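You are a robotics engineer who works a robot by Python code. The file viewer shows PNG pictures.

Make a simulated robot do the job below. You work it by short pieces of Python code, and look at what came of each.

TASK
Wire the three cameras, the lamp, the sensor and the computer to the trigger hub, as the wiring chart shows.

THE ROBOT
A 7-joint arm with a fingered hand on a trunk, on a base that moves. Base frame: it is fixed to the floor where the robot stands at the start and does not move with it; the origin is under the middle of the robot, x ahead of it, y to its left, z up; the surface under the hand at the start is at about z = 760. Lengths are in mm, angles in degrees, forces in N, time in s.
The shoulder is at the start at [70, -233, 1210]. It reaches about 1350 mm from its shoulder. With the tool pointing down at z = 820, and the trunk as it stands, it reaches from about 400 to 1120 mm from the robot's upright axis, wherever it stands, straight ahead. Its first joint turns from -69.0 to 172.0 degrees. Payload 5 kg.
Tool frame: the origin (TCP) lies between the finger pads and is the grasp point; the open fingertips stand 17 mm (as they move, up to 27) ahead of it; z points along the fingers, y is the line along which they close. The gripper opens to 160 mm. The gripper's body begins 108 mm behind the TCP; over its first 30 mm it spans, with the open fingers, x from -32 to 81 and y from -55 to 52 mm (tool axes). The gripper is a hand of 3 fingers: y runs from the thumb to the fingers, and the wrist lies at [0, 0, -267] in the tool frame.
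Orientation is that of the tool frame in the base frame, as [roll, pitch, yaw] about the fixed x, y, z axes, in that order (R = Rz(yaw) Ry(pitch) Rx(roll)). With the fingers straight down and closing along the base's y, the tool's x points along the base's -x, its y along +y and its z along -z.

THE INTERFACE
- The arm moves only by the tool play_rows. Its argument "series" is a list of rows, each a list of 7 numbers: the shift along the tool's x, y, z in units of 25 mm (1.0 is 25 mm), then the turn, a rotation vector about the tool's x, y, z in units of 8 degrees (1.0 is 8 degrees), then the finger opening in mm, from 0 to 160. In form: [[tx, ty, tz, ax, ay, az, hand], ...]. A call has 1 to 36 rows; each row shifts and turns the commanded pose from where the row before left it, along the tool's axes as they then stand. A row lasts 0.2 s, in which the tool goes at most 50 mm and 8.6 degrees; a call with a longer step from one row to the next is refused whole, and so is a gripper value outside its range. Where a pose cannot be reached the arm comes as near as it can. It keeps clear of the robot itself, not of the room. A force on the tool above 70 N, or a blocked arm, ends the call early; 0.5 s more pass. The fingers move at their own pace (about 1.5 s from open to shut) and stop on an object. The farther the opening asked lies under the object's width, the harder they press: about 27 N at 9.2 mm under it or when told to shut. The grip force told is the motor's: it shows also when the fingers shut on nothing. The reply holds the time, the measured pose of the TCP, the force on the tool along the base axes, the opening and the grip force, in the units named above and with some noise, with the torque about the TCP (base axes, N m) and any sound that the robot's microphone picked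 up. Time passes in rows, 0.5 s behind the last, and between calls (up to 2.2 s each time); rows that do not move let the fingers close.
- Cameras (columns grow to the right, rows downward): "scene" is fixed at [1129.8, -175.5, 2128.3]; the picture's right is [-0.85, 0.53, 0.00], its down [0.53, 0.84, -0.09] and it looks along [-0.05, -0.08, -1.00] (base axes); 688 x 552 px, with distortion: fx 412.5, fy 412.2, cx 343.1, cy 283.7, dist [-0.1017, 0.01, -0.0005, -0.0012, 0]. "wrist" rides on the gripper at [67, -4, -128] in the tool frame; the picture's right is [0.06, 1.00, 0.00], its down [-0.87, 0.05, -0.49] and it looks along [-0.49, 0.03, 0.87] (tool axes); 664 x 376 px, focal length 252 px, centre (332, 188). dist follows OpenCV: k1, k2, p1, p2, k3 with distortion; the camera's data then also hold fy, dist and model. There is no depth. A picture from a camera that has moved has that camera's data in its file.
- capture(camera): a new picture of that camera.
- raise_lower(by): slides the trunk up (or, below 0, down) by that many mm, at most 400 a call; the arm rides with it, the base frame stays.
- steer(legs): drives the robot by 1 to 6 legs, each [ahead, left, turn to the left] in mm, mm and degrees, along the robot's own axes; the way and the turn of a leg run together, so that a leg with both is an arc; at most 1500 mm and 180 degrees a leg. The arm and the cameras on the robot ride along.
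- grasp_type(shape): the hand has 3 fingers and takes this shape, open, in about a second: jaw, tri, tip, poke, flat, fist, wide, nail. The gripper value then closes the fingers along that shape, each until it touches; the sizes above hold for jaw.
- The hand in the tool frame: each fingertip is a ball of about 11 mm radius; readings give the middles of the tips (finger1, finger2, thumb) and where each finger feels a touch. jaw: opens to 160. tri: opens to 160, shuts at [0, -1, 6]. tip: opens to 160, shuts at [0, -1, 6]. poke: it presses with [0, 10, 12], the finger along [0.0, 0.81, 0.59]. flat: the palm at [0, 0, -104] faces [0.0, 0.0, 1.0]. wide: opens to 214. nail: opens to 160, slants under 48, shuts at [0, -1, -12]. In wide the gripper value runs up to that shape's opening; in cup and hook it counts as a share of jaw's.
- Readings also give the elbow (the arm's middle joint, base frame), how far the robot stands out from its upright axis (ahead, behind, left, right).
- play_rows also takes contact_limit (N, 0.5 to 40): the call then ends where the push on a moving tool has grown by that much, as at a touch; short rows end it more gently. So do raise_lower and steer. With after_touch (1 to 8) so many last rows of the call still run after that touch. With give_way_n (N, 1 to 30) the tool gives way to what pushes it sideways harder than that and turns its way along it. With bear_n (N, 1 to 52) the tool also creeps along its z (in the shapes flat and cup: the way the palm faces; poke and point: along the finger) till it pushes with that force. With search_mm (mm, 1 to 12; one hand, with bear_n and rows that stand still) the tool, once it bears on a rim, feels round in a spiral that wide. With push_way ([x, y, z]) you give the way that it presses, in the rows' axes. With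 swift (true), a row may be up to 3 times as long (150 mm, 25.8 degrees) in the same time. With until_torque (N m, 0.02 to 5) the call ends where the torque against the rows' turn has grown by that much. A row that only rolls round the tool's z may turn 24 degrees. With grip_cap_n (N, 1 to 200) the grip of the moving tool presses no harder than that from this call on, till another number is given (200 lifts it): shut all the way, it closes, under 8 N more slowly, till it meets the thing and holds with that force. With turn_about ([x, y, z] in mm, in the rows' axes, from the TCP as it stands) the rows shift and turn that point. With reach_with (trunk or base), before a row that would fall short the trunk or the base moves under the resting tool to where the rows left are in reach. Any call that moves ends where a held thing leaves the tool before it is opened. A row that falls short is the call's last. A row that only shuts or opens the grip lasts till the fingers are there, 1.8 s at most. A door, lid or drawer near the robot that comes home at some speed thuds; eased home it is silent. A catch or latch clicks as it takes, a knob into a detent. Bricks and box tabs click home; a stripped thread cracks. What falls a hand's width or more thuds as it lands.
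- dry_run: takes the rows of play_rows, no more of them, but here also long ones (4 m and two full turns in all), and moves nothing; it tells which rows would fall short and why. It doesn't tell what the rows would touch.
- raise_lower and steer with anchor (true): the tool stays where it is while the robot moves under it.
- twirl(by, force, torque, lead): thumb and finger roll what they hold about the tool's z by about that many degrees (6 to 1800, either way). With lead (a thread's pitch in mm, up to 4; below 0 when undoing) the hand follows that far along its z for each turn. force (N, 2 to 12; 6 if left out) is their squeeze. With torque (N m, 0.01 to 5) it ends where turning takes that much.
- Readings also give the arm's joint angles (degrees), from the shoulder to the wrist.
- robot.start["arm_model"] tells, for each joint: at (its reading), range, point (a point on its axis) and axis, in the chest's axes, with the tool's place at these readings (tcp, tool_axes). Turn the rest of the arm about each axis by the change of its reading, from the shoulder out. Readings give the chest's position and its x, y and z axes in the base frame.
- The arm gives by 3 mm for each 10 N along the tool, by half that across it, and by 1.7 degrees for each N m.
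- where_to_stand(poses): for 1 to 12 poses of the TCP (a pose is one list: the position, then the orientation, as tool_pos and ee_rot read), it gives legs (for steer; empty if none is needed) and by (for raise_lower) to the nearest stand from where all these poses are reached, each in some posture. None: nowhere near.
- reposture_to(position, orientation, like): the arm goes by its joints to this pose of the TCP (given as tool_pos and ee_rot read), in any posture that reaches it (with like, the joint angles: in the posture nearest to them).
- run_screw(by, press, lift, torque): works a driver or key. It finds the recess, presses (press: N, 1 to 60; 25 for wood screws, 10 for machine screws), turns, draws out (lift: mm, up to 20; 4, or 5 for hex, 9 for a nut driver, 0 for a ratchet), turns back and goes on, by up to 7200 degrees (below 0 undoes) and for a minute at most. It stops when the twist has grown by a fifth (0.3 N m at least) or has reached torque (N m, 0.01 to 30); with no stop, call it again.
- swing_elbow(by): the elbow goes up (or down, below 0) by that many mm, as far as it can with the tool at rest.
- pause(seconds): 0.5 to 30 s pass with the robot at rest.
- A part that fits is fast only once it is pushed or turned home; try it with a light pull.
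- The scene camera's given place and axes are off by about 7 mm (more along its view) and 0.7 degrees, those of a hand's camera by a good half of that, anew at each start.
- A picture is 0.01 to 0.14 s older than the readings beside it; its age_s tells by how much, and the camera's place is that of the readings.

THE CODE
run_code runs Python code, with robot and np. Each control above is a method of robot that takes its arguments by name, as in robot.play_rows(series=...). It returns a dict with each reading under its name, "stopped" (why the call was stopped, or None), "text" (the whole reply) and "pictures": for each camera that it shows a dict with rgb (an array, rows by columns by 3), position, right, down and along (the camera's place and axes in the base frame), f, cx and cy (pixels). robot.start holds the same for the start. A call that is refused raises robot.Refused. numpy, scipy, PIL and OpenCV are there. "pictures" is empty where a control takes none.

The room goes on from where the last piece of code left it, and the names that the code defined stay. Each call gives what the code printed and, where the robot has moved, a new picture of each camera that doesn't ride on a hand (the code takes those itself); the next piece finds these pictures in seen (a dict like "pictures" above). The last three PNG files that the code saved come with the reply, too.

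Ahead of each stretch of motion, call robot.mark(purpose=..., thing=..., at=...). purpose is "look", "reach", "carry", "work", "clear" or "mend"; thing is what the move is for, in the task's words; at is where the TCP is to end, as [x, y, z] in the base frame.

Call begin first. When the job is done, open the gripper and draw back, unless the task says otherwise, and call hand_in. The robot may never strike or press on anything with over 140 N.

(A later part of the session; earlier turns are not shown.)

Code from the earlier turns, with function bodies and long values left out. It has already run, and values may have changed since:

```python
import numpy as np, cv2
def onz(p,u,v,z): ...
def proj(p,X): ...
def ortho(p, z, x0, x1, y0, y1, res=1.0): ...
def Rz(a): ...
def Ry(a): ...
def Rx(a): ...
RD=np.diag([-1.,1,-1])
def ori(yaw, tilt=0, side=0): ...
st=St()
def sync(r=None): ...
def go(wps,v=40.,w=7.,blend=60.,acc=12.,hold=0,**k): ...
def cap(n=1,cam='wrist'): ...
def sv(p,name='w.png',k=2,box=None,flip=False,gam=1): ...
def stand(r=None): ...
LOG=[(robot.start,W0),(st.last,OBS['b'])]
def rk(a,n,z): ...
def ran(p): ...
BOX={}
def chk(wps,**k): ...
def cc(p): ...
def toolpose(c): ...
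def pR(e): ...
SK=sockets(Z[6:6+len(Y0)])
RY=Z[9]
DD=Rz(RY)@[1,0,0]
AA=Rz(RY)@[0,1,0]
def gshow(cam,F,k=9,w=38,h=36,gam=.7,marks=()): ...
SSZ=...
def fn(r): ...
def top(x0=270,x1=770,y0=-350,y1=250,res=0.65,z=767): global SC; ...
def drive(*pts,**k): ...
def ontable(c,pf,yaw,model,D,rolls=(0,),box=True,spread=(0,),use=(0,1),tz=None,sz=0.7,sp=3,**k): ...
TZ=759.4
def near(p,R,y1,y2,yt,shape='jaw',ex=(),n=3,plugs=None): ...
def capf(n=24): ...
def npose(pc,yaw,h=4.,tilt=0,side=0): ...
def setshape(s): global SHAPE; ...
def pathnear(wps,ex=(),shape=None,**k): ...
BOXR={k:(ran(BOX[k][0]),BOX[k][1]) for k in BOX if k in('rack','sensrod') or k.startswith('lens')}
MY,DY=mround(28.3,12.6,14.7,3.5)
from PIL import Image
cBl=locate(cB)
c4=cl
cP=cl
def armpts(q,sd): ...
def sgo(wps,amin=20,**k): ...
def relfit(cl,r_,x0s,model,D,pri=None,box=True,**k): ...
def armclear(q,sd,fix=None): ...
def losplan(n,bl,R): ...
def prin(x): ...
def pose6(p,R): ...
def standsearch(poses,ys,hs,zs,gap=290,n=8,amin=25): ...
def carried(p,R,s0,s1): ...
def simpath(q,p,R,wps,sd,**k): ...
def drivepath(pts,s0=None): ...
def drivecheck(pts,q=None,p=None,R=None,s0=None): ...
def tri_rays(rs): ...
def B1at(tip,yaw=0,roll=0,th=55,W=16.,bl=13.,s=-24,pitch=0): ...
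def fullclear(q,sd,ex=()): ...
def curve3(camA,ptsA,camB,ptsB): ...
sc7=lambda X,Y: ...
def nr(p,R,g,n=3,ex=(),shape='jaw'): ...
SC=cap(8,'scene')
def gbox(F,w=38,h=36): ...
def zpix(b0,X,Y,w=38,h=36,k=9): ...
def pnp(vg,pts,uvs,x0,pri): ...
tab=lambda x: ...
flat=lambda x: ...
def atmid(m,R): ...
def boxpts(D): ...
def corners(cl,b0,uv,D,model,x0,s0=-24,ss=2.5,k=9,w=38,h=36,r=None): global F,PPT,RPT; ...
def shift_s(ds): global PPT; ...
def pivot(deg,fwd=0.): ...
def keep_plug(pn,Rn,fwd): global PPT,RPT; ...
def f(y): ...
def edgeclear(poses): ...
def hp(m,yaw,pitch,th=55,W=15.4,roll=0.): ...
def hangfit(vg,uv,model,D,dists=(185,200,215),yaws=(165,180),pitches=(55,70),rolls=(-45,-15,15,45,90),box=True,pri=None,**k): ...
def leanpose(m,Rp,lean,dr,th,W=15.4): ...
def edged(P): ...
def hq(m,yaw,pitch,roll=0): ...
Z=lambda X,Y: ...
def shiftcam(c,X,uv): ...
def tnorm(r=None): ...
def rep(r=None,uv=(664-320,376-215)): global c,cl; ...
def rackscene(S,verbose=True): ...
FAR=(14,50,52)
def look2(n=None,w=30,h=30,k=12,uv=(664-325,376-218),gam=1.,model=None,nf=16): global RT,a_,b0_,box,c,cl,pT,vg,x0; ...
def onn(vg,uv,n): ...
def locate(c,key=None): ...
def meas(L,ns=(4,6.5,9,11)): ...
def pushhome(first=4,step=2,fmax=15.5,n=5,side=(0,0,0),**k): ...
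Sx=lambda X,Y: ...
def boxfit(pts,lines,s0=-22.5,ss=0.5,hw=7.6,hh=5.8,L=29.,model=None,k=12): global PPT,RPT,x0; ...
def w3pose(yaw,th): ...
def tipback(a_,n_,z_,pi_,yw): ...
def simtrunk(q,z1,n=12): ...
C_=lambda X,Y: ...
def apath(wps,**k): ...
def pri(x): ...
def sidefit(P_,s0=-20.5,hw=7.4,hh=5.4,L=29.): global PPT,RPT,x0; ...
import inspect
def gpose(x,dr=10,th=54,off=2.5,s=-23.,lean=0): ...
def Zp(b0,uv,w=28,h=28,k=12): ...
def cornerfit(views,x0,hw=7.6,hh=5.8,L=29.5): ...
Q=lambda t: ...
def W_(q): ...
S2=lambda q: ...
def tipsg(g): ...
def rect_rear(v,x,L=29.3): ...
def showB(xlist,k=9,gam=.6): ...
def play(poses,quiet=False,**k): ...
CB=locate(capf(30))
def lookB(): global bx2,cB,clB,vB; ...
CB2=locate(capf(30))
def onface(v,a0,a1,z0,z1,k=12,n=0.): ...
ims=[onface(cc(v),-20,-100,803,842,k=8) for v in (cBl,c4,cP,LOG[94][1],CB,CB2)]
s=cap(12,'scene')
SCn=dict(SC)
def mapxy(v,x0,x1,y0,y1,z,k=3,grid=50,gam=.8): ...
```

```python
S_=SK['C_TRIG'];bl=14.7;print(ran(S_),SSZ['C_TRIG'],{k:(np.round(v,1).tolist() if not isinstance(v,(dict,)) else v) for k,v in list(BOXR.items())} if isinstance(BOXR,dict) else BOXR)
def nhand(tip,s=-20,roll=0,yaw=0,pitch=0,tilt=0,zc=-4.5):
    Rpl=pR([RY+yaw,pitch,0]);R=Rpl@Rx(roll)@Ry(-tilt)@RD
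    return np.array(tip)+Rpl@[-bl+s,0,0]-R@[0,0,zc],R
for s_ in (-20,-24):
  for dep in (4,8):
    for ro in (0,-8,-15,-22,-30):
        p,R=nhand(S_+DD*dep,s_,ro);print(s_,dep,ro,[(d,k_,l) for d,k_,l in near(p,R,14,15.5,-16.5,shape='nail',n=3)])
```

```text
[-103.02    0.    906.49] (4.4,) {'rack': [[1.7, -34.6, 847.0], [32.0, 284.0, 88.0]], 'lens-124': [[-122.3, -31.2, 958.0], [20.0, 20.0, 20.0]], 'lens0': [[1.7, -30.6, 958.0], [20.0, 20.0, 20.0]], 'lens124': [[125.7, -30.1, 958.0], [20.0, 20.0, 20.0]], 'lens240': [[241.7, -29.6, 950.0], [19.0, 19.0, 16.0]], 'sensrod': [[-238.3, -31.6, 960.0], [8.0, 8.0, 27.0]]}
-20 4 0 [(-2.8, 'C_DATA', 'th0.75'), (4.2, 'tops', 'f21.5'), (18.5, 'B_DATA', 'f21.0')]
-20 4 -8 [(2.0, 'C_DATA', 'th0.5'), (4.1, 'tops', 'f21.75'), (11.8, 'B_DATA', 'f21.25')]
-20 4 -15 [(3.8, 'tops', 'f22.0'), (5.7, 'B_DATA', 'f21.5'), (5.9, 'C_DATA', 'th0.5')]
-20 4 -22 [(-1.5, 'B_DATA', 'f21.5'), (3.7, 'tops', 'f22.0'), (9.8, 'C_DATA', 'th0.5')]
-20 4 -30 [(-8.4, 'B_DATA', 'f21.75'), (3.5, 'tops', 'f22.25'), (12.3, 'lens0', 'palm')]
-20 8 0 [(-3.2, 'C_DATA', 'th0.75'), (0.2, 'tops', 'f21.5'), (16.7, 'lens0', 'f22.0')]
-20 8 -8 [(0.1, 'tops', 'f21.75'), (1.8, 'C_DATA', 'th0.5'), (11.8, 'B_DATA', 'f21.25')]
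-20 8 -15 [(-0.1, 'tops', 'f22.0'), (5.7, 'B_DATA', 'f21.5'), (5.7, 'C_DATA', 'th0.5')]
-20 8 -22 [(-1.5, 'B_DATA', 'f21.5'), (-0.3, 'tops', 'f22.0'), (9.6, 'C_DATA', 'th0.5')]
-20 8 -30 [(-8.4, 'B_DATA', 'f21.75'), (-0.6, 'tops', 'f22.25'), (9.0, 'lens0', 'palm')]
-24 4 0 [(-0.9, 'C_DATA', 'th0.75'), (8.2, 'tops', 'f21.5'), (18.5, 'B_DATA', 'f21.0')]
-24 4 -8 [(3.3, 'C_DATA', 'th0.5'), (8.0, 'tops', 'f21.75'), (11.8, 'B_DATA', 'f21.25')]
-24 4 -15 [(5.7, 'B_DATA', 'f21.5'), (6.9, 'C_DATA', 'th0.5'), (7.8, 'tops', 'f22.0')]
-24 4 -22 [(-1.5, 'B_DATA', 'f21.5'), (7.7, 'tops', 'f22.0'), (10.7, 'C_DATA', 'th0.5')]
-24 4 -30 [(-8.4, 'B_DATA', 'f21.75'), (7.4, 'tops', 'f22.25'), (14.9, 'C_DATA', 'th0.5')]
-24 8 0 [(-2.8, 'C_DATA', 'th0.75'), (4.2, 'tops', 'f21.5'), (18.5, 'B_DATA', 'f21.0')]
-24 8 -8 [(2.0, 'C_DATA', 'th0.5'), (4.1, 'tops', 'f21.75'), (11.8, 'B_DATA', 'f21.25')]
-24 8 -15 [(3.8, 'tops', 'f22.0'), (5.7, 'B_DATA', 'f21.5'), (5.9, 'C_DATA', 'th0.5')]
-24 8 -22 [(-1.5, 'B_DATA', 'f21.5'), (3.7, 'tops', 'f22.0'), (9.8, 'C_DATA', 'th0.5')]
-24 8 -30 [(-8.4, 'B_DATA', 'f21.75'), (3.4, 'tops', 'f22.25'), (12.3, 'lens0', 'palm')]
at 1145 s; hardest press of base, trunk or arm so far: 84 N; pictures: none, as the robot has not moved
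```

```python
print(FAR,stand())
Rt=ori(150-37,0)
def yawpath(y0,y1,t0,t1,pts):
    n=len(pts);return [(np.array(p,float),ori(y0+(y1-y0)*(i+1)/n,t0+(t1-t0)*(i+1)/n),60) for i,p in enumerate(pts)]
wps=[(np.array([525,-85,990.]),ori(RY+25,18),50),(np.array([505,-130,1110.]),ori(50,8),50),(np.array([492,-260,1140.]),Rt,50)]
print(pathnear(wps),apath(wps),chk(wps)['text'])
q=apath(wps)[2]
for pts in ([FAR[:3]],[(-200,200,30),FAR[:3]]):
    H=drivecheck(pts,q=q,p=wps[-1][0],R=Rt)
pc,Rc=carried(wps[-1][0],Rt,stand(),FAR)
pk,Rk=npose(np.array([1090,70,0.]),150,h=110)
print(pc,pk,simpath(q,pc,Rc,[(pk,Rk,40),(pk-[0,0,110],Rk,30)],FAR))
print(near(pk-[0,0,110],Rk,27,27,-27,shape='nail',n=3))
```

```text
(14, 50, 52) (-365.9, 303.1, 15.1, 1529.5)
23 clear (115, 'lens-124') | every row is in reach
[('B_DATA', (42.7, 'f20.5')), ('C_DATA', (57.5, 'th0.5')), ('B_TRIG', (59.3, 'f21.0')), ('tops', (96.8, 'th0.0'))] ((209, 'lens-124'), -24, array([  47.,   66.,  -27.,   75., -108.,  -21.,  -95.]), array([  85., -336., 1394.])) every row is in reach
fingertips at the last pose, as now bent (base frame): [[468.0, -289.0, 1132.0], [457.0, -261.0, 1132.0], [525.0, -249.0, 1134.0]]
arm (78, 'rig') hand (75, 'rig') table gap 15 end [  14.   50.   52. 1530.] [1038.  115. 1140.]
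arm (78, 'rig') hand (75, 'rig') table gap 15 end [  14.   50.   52. 1530.] [1038.  115. 1140.]
Traceback (most recent call last):
  File "code628", line 11, in <module>
    pc,Rc=carried(wps[-1][0],Rt,stand(),FAR)
          ~~~~~~~^^^^^^^^^^^^^^^^^^^^^^^^^^^
  File "code378", line 4, in carried
    Q=Rz(s1[2]-s0[2]);return Q@(p-np.array([s0[0],s0[1],s0[3]]))+np.array([s1[0],s1[1],s1[3]]),Q@R
                                                                                       ~~^^^
IndexError: tuple index out of range
at 1145 s; hardest press of base, trunk or arm so far: 84 N; pictures: scene
```

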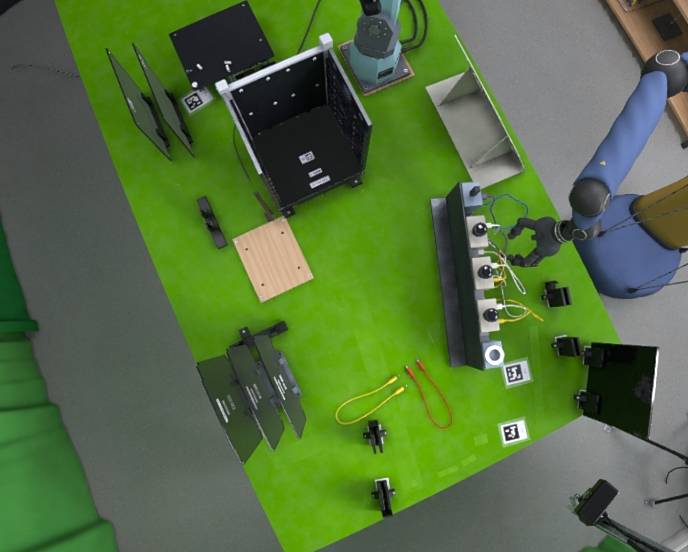

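```python
FAR=(14,50,52,1530)
def lean(R,head,deg): return Rz(head)@Ry(-deg)@Rz(-head)@R
FS=(-366,303,15.1,1530)
pc=np.array([1070,70,1120.]);Rc=lean(ori(150),10,14)
pt,Rt=carried(pc,Rc,FAR,FS);print(pt)
wps=[(np.array([525,-85,985.]),lean(ori(RY+20),RY,22),50),(np.array([505,-140,1100.]),lean(ori(50),RY,22),50),(pt,Rt,50)]
a=apath(wps);print(pathnear(wps),a,chk(wps)['text'])
H=drivecheck([FAR[:3]],q=a[2],p=pt,R=Rt)
pk,Rk=npose(np.array([1090,70,0.]),150,h=110)
print(simpath(a[2],pc,Rc,[(pk,Rk,40),(pk-[0,0,110],Rk,30)],FAR))
print(near(pk-[0,0,110],Rk,27,27,-27,shape='nail',n=3))
```

```text
[ 490.48 -315.05 1120.  ]
23 clear (117, 'lens-124') | every row is in reach
[('B_DATA', (43.0, 'f20.5')), ('C_DATA', (58.0, 'th0.5')), ('B_TRIG', (59.6, 'f21.0')), ('chart', (68.5, 'f2nail'))] ((209, 'lens-124'), -10, array([ 32.,  77., -24.,  87., -88., -21., -97.]), array([   1., -397., 1428.])) every row is in reach
fingertips at the last pose, as now bent (base frame): [[469.0, -345.0, 1109.0], [458.0, -317.0, 1104.0], [524.0, -304.0, 1119.0]]
arm (135, 'rig') hand (128, 'rig') table gap 15 end [  14.   50.   52. 1530.] [1070.   70. 1120.]
(-4, 5, (133, 'rig'), array([  36.,   54.,  -36.,   41.,  -71.,  -22., -129.]), 19)
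[(0.7, 'table', 'th0.0'), (50.3, 'clip', 'th2.0'), (161.8, 'plate', 'f21.0')]
at 1145 s; hardest press of base, trunk or arm so far: 84 N; pictures: scene
```

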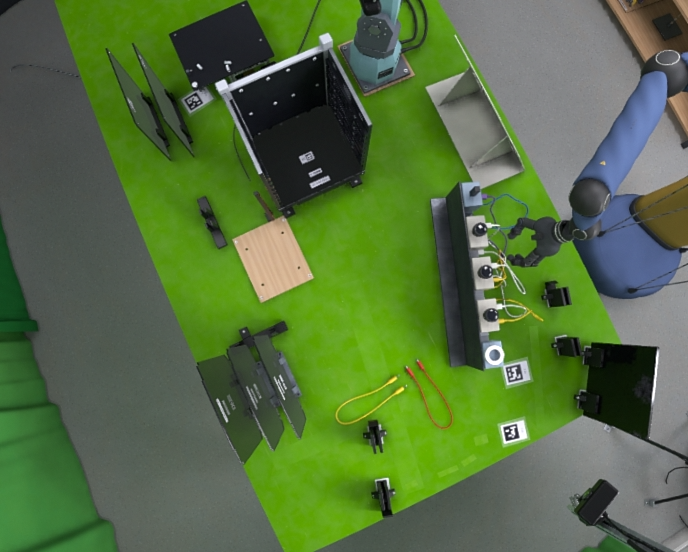

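```python
robot.mark(purpose='reach',thing='yellow lead for CAM C TRIG',at=[1090,70,770])
pt=pt+[0,0,15];wps[-1]=(pt,Rt,60)
r=sgo(wps,v=40,w=7,blend=60,acc=10)
if not r['stopped']:
    print(r['joint angles'],r['elbow']);H=drivecheck([FAR[:3]])
    r=drive(FAR[:3])
    if not r['stopped']:
        r=setshape('nail');print(r['joint angles'],r['elbow'],stand())
        c=capf(8);sv(c,'w.png',2,flip=True)
```

```text
24 clear (116, 'lens-124') | every row is in reach
arm ((209, 'lens-124'), -10, array([ 33.,  77., -23.,  87., -89., -21., -96.]), array([   3., -397., 1432.]))
t 1150.2 pos [491.0, -318.3, 1133.4] rot [-170.8, -10.4, -67.7] F [0.0, 0.0, 0.1] M [-0.03, 0.02, -0.02] w 59.4 gf 0.0 stop None
[63.1, 82.7, -63.6, 89.6, -79.9, -13.7, -93.3] [5.9, -410.7, 1495.6]
arm (131, 'rig') hand (128, 'rig') table gap 15 end [  14.   50.   52. 1528.] [1070.   70. 1135.]
t 1154.9 pos [1069.3, 64.8, 1132.4] rot [-170.8, -10.2, -31.0] F [1.2, 0.1, -0.6] M [-0.01, -0.03, -0.03] w 59.5 gf 0.1 stop None
[11.5, 51.1, 51.5]
[63.0, 82.8, -63.6, 89.7, -79.9, -13.7, -93.2] [733.1, -301.3, 1497.0] (11.3, 51.1, 51.5, 1529.3)
at 1156 s; hardest press of base, trunk or arm so far: 84 N; pictures: scene, w.png
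```

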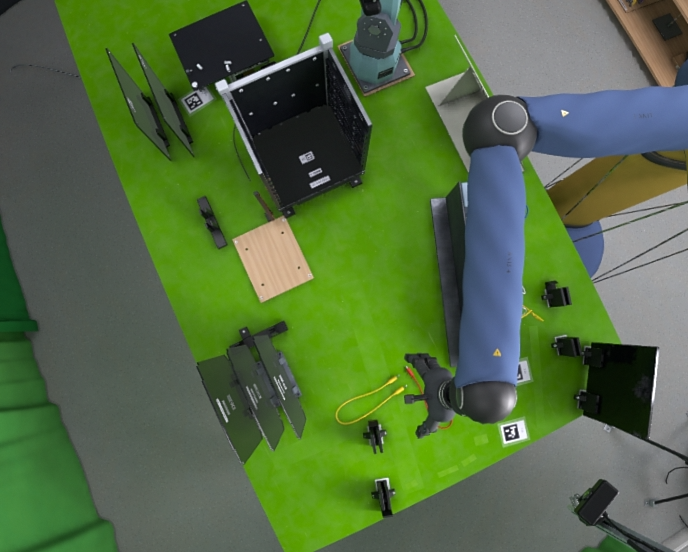

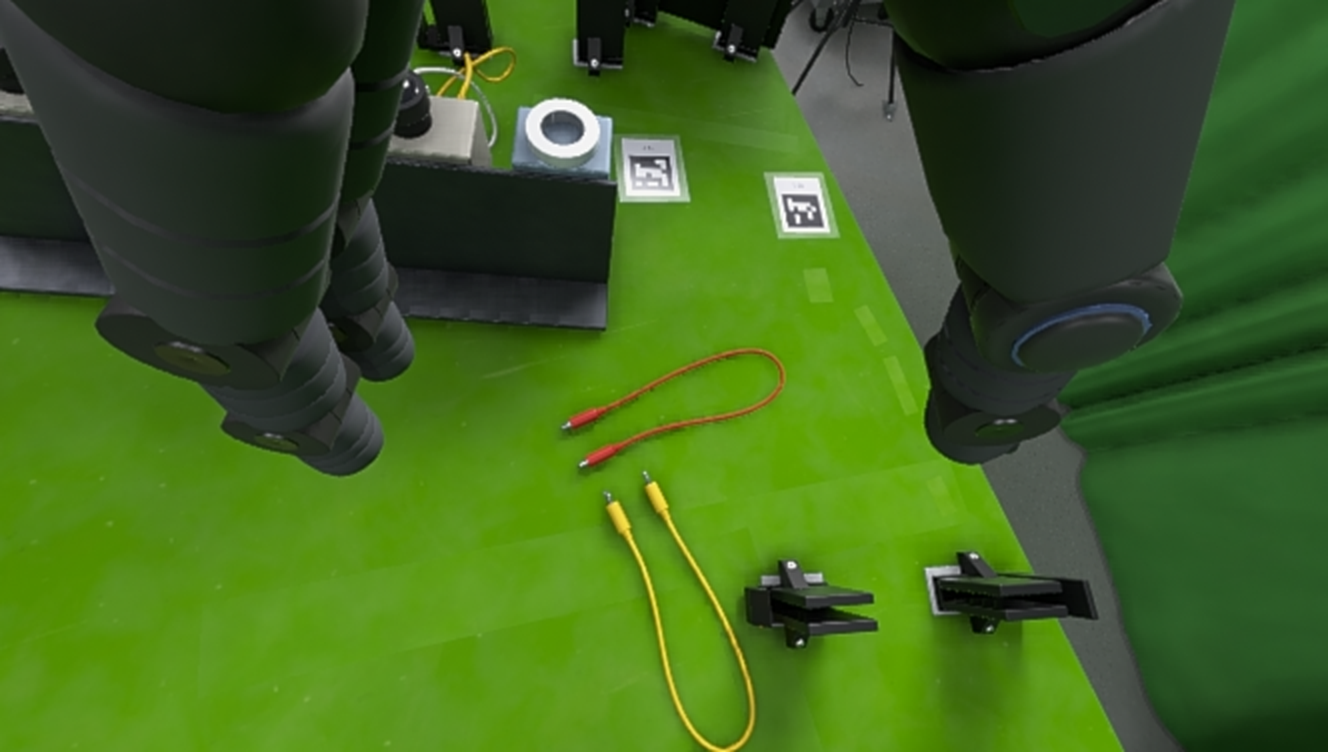

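```python
sync();v=cc(c)
for uv in [(613,503),(624,531),(651,485),(662,512),(575,423),(598,412),(590,460),(615,449)]: print(onz(v,664-uv[0]/2-.5,376-uv[1]/2-.5,TZ+7).round(1))
pf=onz(v,664-613/2-.5,376-503/2-.5,TZ+7)
pk,Rk=npose(pf+[21,0,0],150,h=42)
wps=[(pk+[-3,0,120],lean(Rk,10,3),70),(pk,Rk,40)];print(pathnear(wps))
r=sgo(wps,v=40,w=7,blend=50,acc=10,hold=2);print(r['fingertips'],r['joint angles'])
c=capf(12);sv(c,'w.png',2,flip=True)
F=ontable(c,pf,180,MY,DY,box=False,spread=(-3,0,3),tz=760.5,sz=1.5)
```

```text
[1075.    69.4  766.4]
[1103.3   68.2  766.4]
[1075.3  110.5  766.4]
[1103.3  109.1  766.4]
[987.2  67.1 766.4]
[986.1  92.7 766.4]
[1027.6   65.9  766.4]
[1027.9   92.9  766.4]
[('table', (42.7, 'th0.0')), ('clip', (43.4, 'th2.0')), ('rig', (131.0, 'wrist')), ('plate', (173.3, 'f21.0'))]
12 clear (93, 'clip') | every row is in reach
arm ((133, 'rig'), 4, array([  51.,   61.,  -73.,   49.,  -66.,   -2., -114.]), array([ 755., -141., 1352.]))
t 1159.7 pos [1097.6, 68.5, 801.6] rot [180.0, 0.0, -30.2] F [0.0, -0.1, -0.3] M [0.01, -0.02, -0.01] w 39.6 gf 0.1 stop None
[[15.1, 30.9, -12.4], [-14.9, 30.3, -11.5], [0.0, -32.3, -12.9]] [50.5, 60.8, -70.6, 48.8, -65.6, -3.7, -114.0]
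sc 94 [1073.69   68.61  764.93  182.83    0.87   -0.  ] sd [0.28 0.11 0.56 0.37 1.75 0.01] ran [ 295.28 -297.05  764.93]
at 1160 s; hardest press of base, trunk or arm so far: 84 N; pictures: scene, w.png, f.png
```

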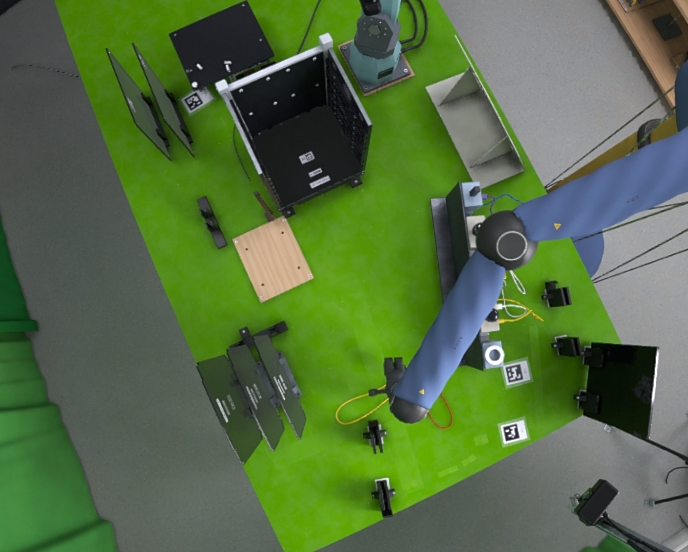

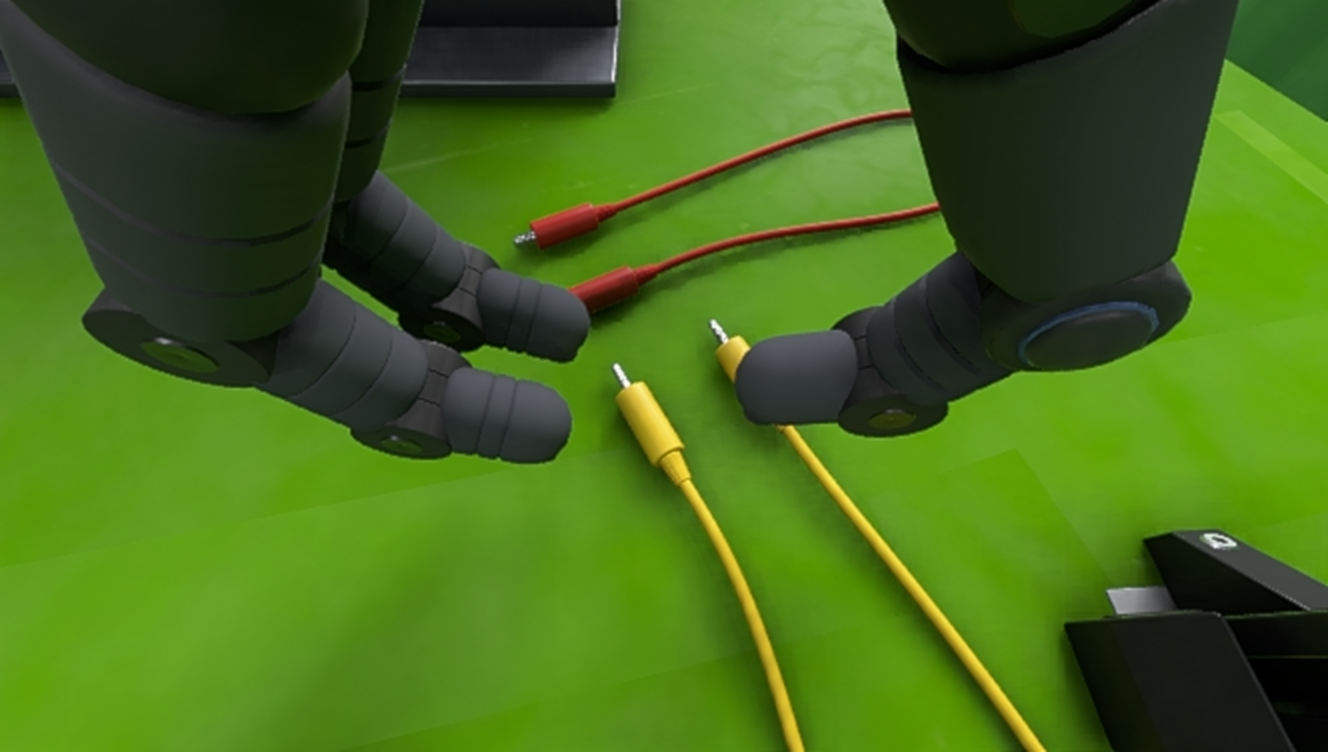

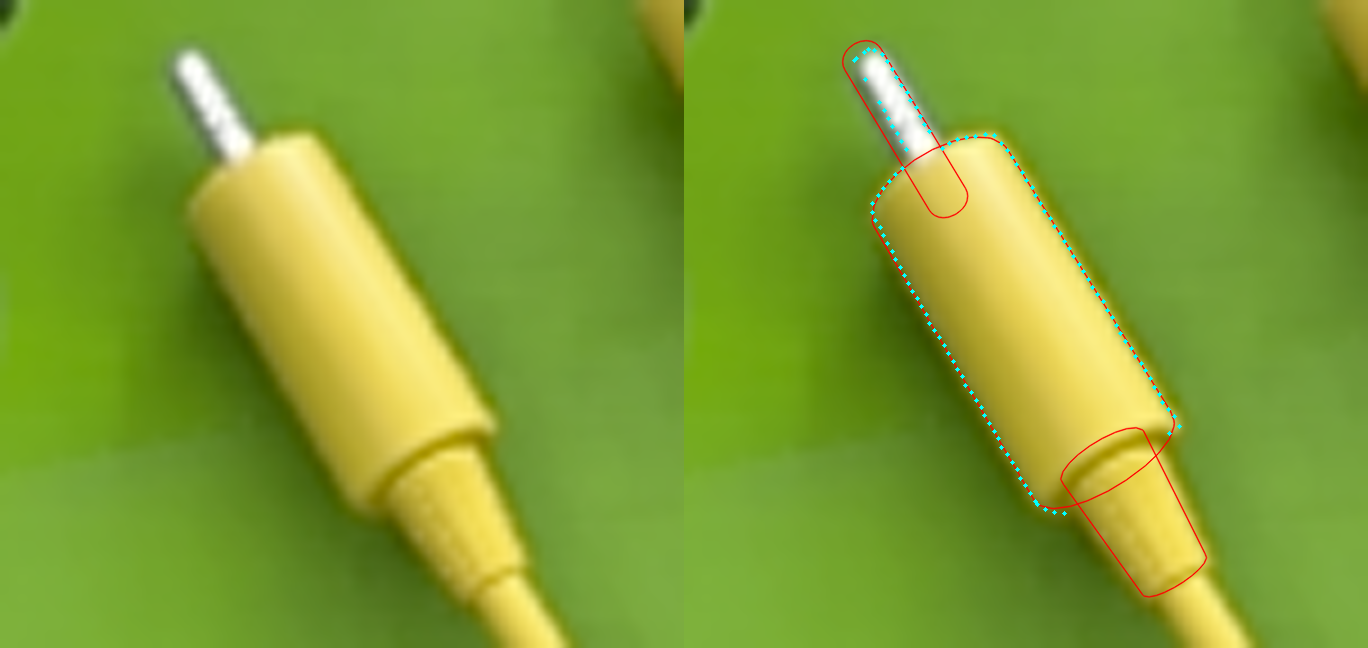

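```python
xg=F['x'].copy();xg[:2]+=[0.4,0.1]
s0=-20.5
pc_=xg[:3]+Rz(xg[3])@[s0,0.8,0]
pg,Rg=npose(pc_,xg[3]-31,h=0.5);pg=pg+Rg@[0,2.5,0]
r=go([(pg+[0,0,12],Rg,32),(pg+[0,0,3],Rg,32),(pg,Rg,32)],v=10,w=4,acc=4,blend=4,hold=2,quiet=True);print('down',fn(r),r['tool_pos'],r['fingertips'],r.get('touch'))
if fn(r)[2]<1.2:
    r=go([(st.p-[0,0,1.8],None,None)],v=3,acc=3,hold=2,quiet=True);print('down',fn(r),r['tool_pos'],r.get('touch'))
c=capf(8);sv(c,'w.png',2,flip=True);print(st.p)
```

```text
down [-0.38 -0.09  0.73] [1094.7, 66.6, 759.4] [[15.4, 27.2, -10.8], [-14.9, 25.7, -12.2], [0.1, -28.1, -13.3]] [None, None, [-5.0, -46.8, -7.0]]
down [-0.31  0.    2.49] [1095.3, 67.2, 758.8] [None, [-12.7, 18.8, -0.9], [-3.8, -41.3, -6.2]]
[1093.42   66.72  757.5 ]
at 1162 s; hardest press of base, trunk or arm so far: 84 N; pictures: scene, w.png
```

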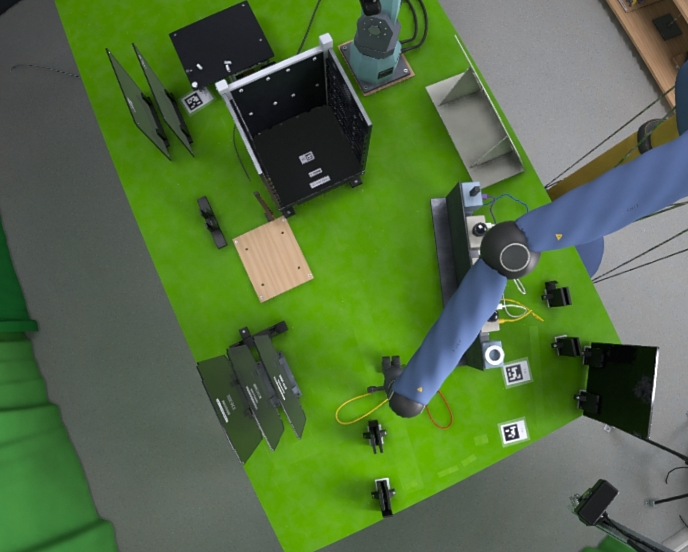

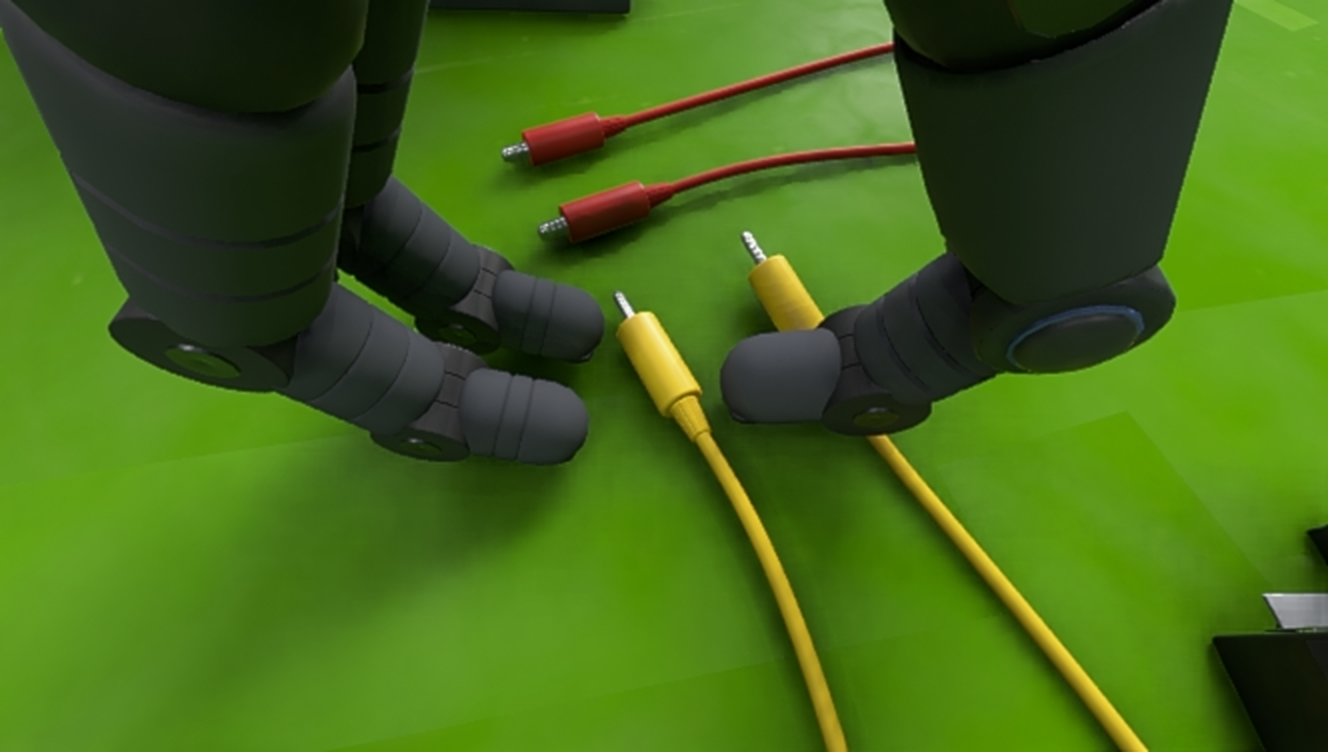

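```python
F=ontable(c,xg[:3],xg[3],MY,DY,box=False,spread=(0,),tz=759.4,sz=.7);xg=F['x'].copy()
pc_=xg[:3]+Rz(xg[3])@[s0,0.8,0]
pg,Rg=npose(pc_,xg[3],h=5.0);pg=pg-[0.8,0,0]
r=go([(st.p+[0,0,5.5],Rz(6)@st.R,32),(pg,Rg,21)],v=10,w=7,acc=5,blend=4,hold=1,quiet=True);print(fn(r),r['tool_pos'],r['fingertips'],r.get('touch'))
c=capf(8);sv(c,'w.png',2,flip=True);keep=(st.p.copy(),st.R.copy())
F=ontable(c,xg[:3],xg[3],MY,DY,box=False,spread=(0,),tz=759.4,sz=.7);x=F['x'];pT,RT=toolpose(c);print(RT.T@(x[:3]-pT),RT.T@pR(x[3:])[:,0]);st.p,st.R=keep
```

```text
sc 115 [1073.34   68.28  768.21  184.35   -4.51   -0.  ] sd [0.18 0.09 0.32 0.34 1.11 0.01] ran [ 294.83 -296.89  768.21]
[ 0.31 -1.07  0.4 ] [1093.9, 69.0, 762.1] [[14.8, 20.7, -12.5], [-15.7, 20.4, -12.3], [0.0, -23.0, -13.5]] [None, None, [-1.2, -42.4, -7.2]]
sc 94 [1074.47   67.5   765.43  182.57    7.29   -0.  ] sd [0.24 0.05 0.32 0.13 0.51 0.01] ran [ 294.64 -298.26  765.43]
[-19.23  -0.73  -3.53] [-0.99 -0.03  0.12]
at 1164 s; hardest press of base, trunk or arm so far: 84 N; pictures: scene, w.png, f.png
```

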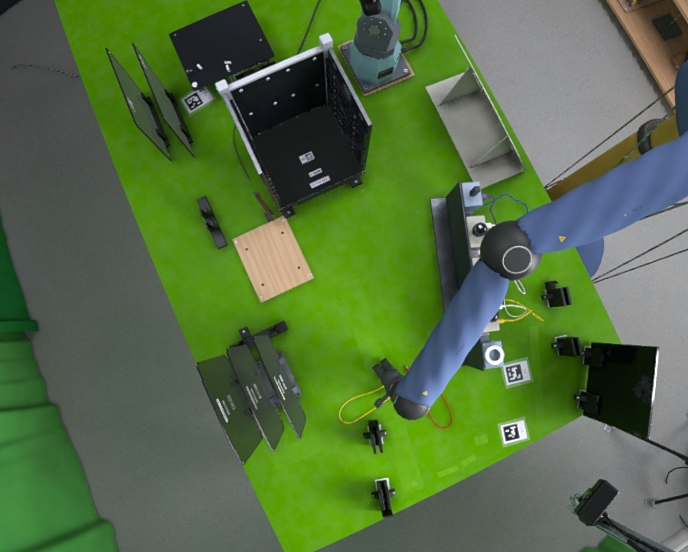

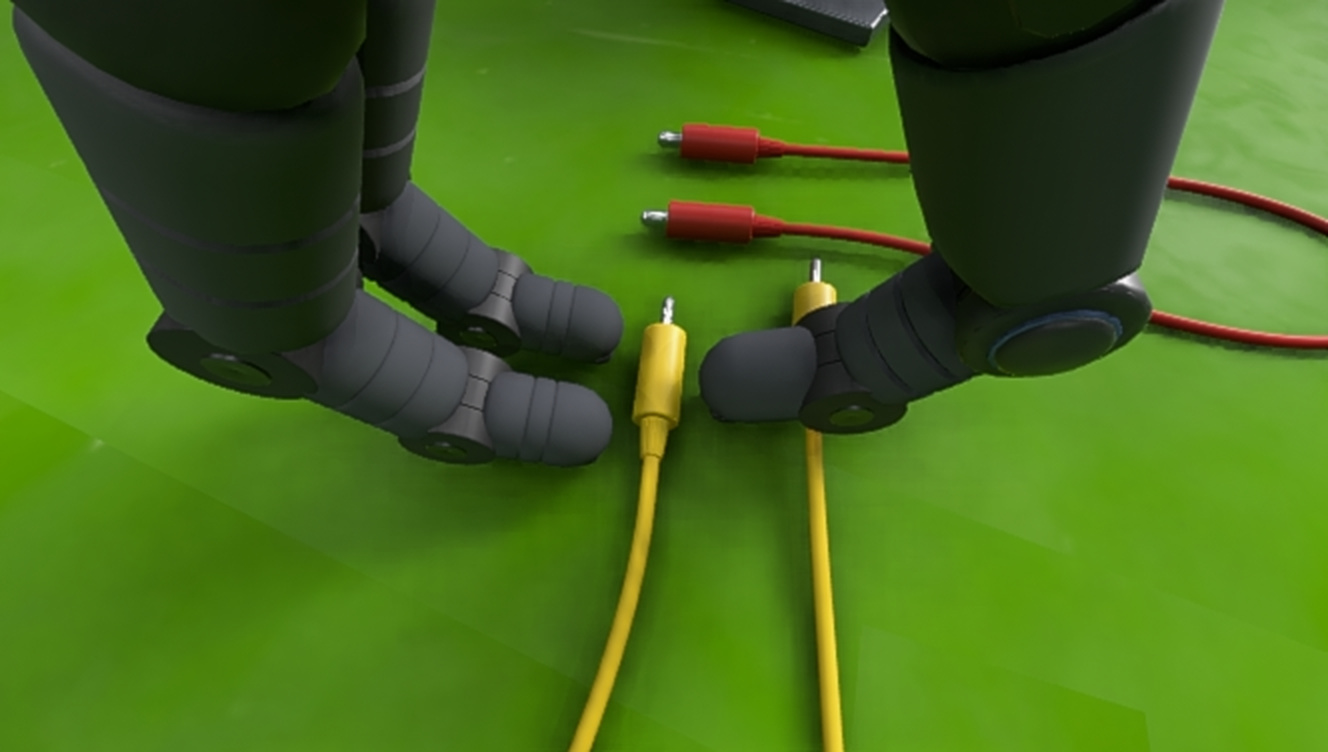

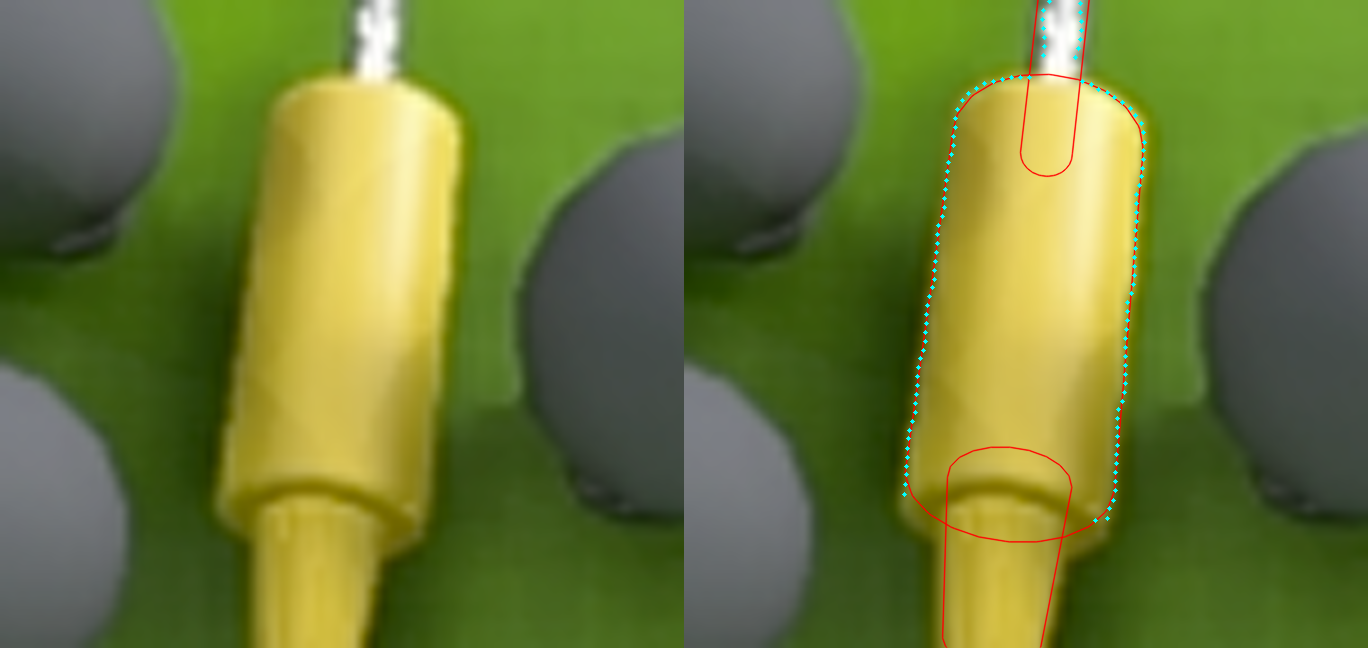

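```python
p1=st.p+st.R@[1.5,0,-0.4]
r=play([(p1,st.R,17),(p1,st.R,0.),(p1,st.R,0.)],grip_cap_n=10,quiet=True);print('shut',fn(r),r['tool_pos'],r['finger_force'],r['fingertips'],r.get('touch'))
robot.mark(purpose='carry',thing='yellow plug for CAM C TRIG',at=nhand(S_,-20,-13)[0].tolist())
r=go([(st.p+[0,0,30],None,None)],v=8,acc=4,hold=1,quiet=True);print(fn(r),r['finger_force'],r['fingertips'],r.get('touch'))
c=capf(12);sv(c,'w.png',2,flip=True);pT,RT=toolpose(c)
PPT=np.array([-20.7,-0.5,-3.]);RPT=RD.T.copy();x0=np.r_[pT+RT@PPT,183,0,0]
F=relfit(c,r,[x0,x0+[0,0,0,5,0,0],x0+[0,0,0,-5,0,0],x0+[0,0,0,0,-6,0]],MY,DY,pri=lambda x:[x[5]/.01,x[4]/5],box=False)
x=F['x'];print(RT.T@(x[:3]-pT),RT.T@pR(x[3:])[:,0]);Image.fromarray(gshow(cc(c),F)).save('f.png')
```

```text
shut [-0.34 -0.31  0.82] [1095.6, 69.5, 762.9] 9.9 [[15.3, 11.0, -11.2], [-14.5, 11.8, -12.0], [0.5, -14.8, -13.3]] [[9.9, 4.2, -2.7], [-11.3, 5.0, -3.3], [-6.4, -5.9, -3.1]]
[ 0.31 -0.4   0.4 ] 9.5 [[14.6, 10.7, -12.1], [-14.5, 11.8, -12.0], [0.5, -14.8, -13.3]] [[8.8, 3.8, -1.4], [-10.9, 4.9, -2.6], [-5.3, -5.9, -2.7]]
sc 34 [ 296.86 -296.82  798.64] [207.23   0.89   0.  ] [0.62 0.13 0.56 0.3  2.88 0.01] balls [[-35.6, 9.8, 6.7], [-6.6, 12.7, 7.0], [-20.0, -14.8, 8.1]]
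[-20.22  -1.26  -4.99] [-1.   -0.06  0.01]
at 1168 s; hardest press of base, trunk or arm so far: 84 N; pictures: scene, w.png, f.png
```

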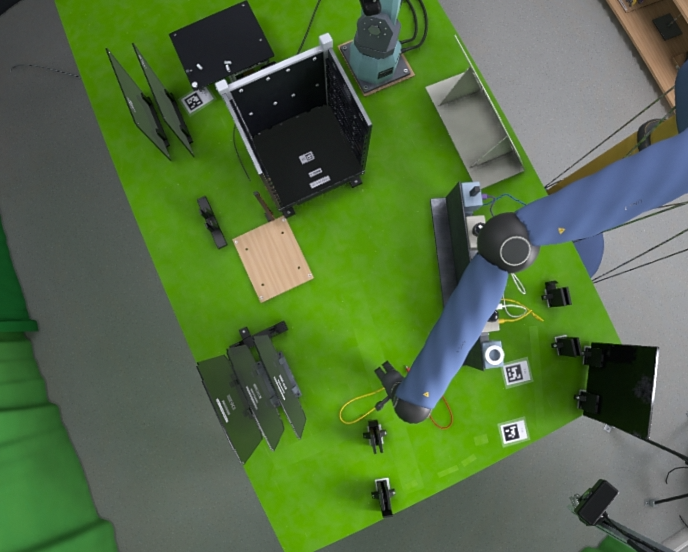

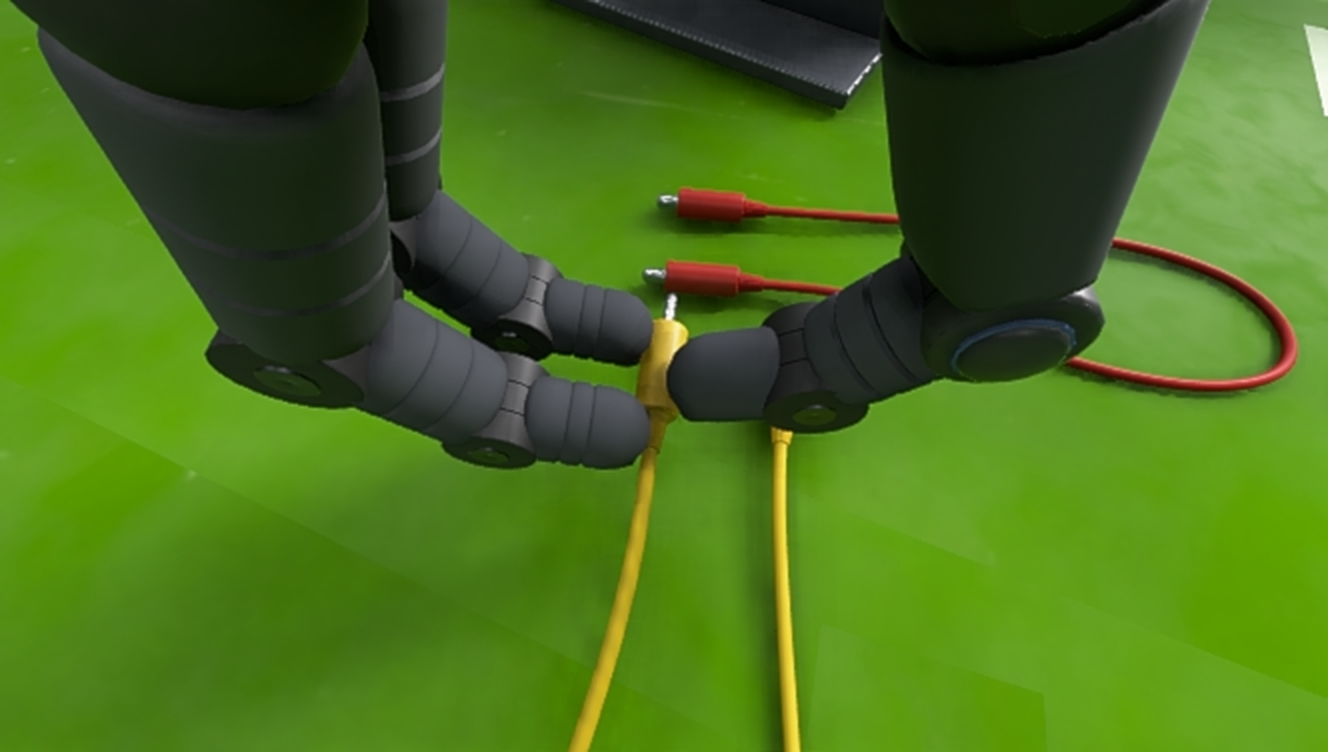

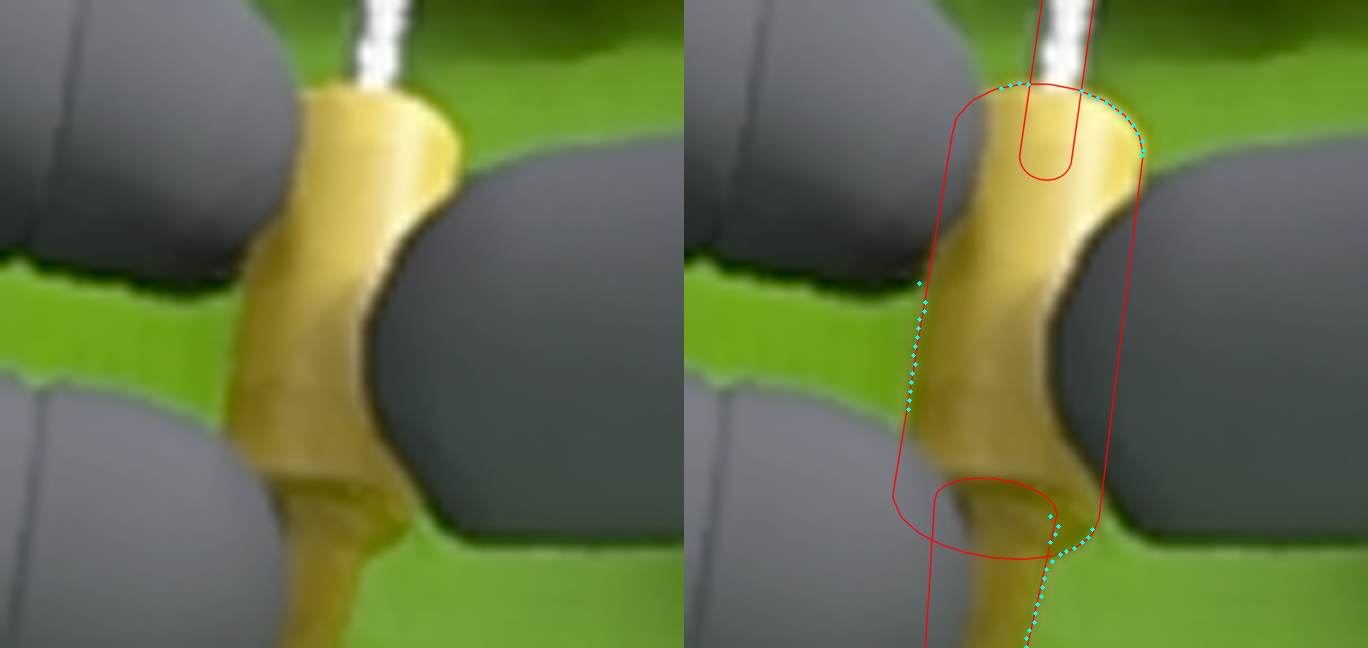

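```python
sync();RPT,PPT=RT.T@pR([x[3],0,0]),np.array([-20.5,-1.2,-4.2])
wps=[(np.array([1115,78,930.]),lean(ori(175),10,5),0),(np.array([1105,85,1150.]),lean(ori(125),10,15),0),(np.array([1075,90,1350.]),lean(ori(65),10,28),0),(np.array([1035,90,1530.]),lean(ori(11),10,42),0)]
a=apath(wps);print(pathnear(wps),a,chk(wps)['text'])
H=drivecheck([FS[:3]],q=a[2],p=wps[-1][0],R=wps[-1][1]);print(np.round(H[::3]))
print(BOX.keys())
```

```text
30 clear (84, 'clip') | would fall short: row 24, 25, 26, 27, 28, 30 (row 24: joint 3, 5 at its end (1 is at the shoulder); short by 22.0 mm and 7.0 degrees; another posture of the arm reaches the last pose; with reach_with the robot looks for a place fr
[('table', (46.5, 'th0.0')), ('rig', (74.1, 'f22.0')), ('clip', (78.8, 'th1.0')), ('plate', (180.5, 'th1.0'))] ((120, 'rig'), -25, array([  89.,   80.,  -49.,  105., -109.,  -27.,   58.]), array([ 737., -285., 1556.])) would fall short: row 24, 25, 26, 27, 28, 30 (row 24: joint 3, 5 at its end (1 is at the shoulder); short by 22.0 mm and 7.0 degrees; another posture of the arm reaches the last pose; with reach_with the robot looks for a place from which the rows are in reach)
fingertips at the last pose, as now bent (base frame): [[1016.0, 99.0, 1529.0], [1038.0, 105.0, 1548.0], [1031.0, 77.0, 1540.0]]
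arm (154, 'rig') hand (136, 'rig') table gap 40 end [-366.  303.   15. 1529.] [ 481. -273. 1530.]
[[1014.   64. 1530.]
 [ 945.  -10. 1530.]
 [ 869.  -77. 1530.]
 [ 787. -136. 1530.]
 [ 700. -187. 1530.]
 [ 609. -230. 1530.]
 [ 513. -264. 1530.]]
dict_keys(['rack', 'lens-124', 'lens0', 'lens124', 'lens240', 'sensrod', 'chart', 'chartbase', 'holder1', 'holder2', 'panel', 'cube', 'teal', 'plates', 'clip', 'rig', 'rig2', 'rod', 'rail', 'bracket', 'board'])
at 1168 s; hardest press of base, trunk or arm so far: 84 N; pictures: scene
```

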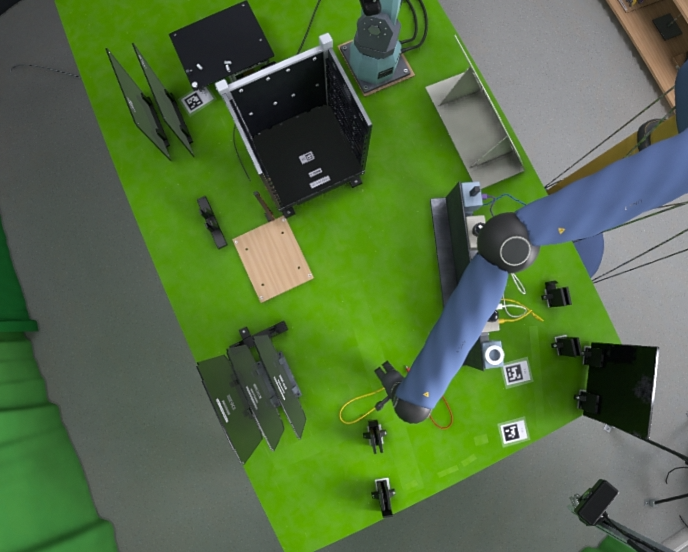

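```python
for hd,l3,l4,xx in ((35,30,45,1070),(45,32,50,1070),(30,35,55,1060),(50,28,42,1080)):
    wps=[(np.array([1115,78,930.]),lean(ori(175),hd,6),0),(np.array([1110,85,1150.]),lean(ori(125),hd,18),0),(np.array([1090,90,1350.]),lean(ori(65),hd,l3),0),(np.array([xx,90,1530.]),lean(ori(11),hd,l4),0)]
    a=apath(wps);print(hd,l4,pathnear(wps)[1],a);chk(wps)
```

```text
35 45 ('clip', (79.3, 'th1.0')) ((131, 'rig2'), 0, array([ 80.,  90., -45., 101., -84., -13.,  47.]), array([ 688., -366., 1555.]))
30 clear (84, 'clip') | every row is in reach
45 50 ('clip', (79.1, 'th1.0')) ((120, 'rig2'), 9, array([ 78.,  96., -48., 102., -71.,  -3.,  46.]), array([ 653., -410., 1564.]))
31 clear (84, 'clip') | every row is in reach
30 55 ('clip', (79.1, 'th1.0')) ((120, 'rig2'), 10, array([ 78.,  97., -49., 111., -70., -19.,  49.]), array([ 648., -415., 1565.]))
31 clear (84, 'clip') | every row is in reach
50 42 ('clip', (79.3, 'th1.0')) ((137, 'rig2'), -2, array([ 80.,  89., -43.,  92., -86.,  -2.,  43.]), array([ 696., -355., 1553.]))
30 clear (84, 'clip') | every row is in reach
at 1168 s; hardest press of base, trunk or arm so far: 84 N; pictures: scene
```

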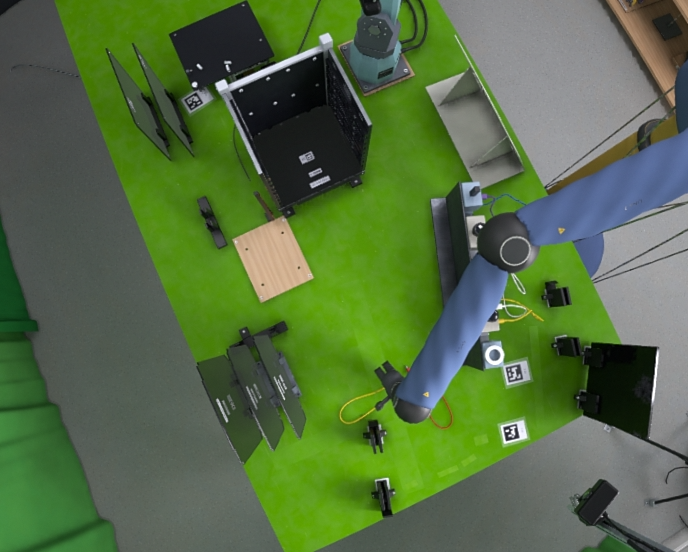

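```python
print(BOX['chart'],BOX['rig2'],BOX['rig'])
hd=42
wps=[(np.array([1115,78,930.]),lean(ori(175),hd,6),0),(np.array([1110,85,1150.]),lean(ori(125),hd,18),0),(np.array([1090,90,1350.]),lean(ori(65),hd,31),0),(np.array([1070,95,1535.]),lean(ori(11),hd,47),0)]
r=sgo(wps,amin=60,v=30,w=6,blend=80,acc=6,hold=3);print(r['joint angles'],r['elbow'],r['fingertips'],r.get('touch'))
c=capf(4);sv(c,'w.png',2,flip=True)
```

```text
(array([ 354.82, -514.02,  893.  ]), array([  3. , 207.5, 155. ]), array([[ 0.85,  0.19,  0.49],
       [-0.17,  0.98, -0.1 ],
       [-0.5 ,  0.  ,  0.87]])) (array([ 900., -660., 1950.]), array([110., 130., 450.]), array([[1., 0., 0.],
       [0., 1., 0.],
       [0., 0., 1.]])) (array([ 945.,  300., 1850.]), array([ 65.,  65., 520.]), array([[1., 0., 0.],
       [0., 1., 0.],
       [0., 0., 1.]]))
37 clear (80, 'clip') | every row is in reach
arm ((126, 'rig2'), 5, array([ 79.,  92., -45., 100., -79.,  -7.,  46.]), array([ 676., -383., 1558.]))
t 1177.5 pos [1071.8, 97.3, 1535.6] rot [151.2, 38.7, -179.0] F [-0.3, 0.1, -0.5] M [0.02, 0.0, -0.01] w 1.8 gf 9.9 stop None
[74.9, 92.8, -41.2, 101.6, -78.2, -7.2, 47.3] [682.2, -380.0, 1560.0] [[14.9, 10.1, -10.9], [-14.4, 13.3, -10.5], [0.5, -14.8, -13.3]] [[10.2, 4.8, -2.2], [-11.5, 5.3, -4.3], [-5.9, -6.1, -2.4]]
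at 1180 s; hardest press of base, trunk or arm so far: 84 N; pictures: scene, w.png
```

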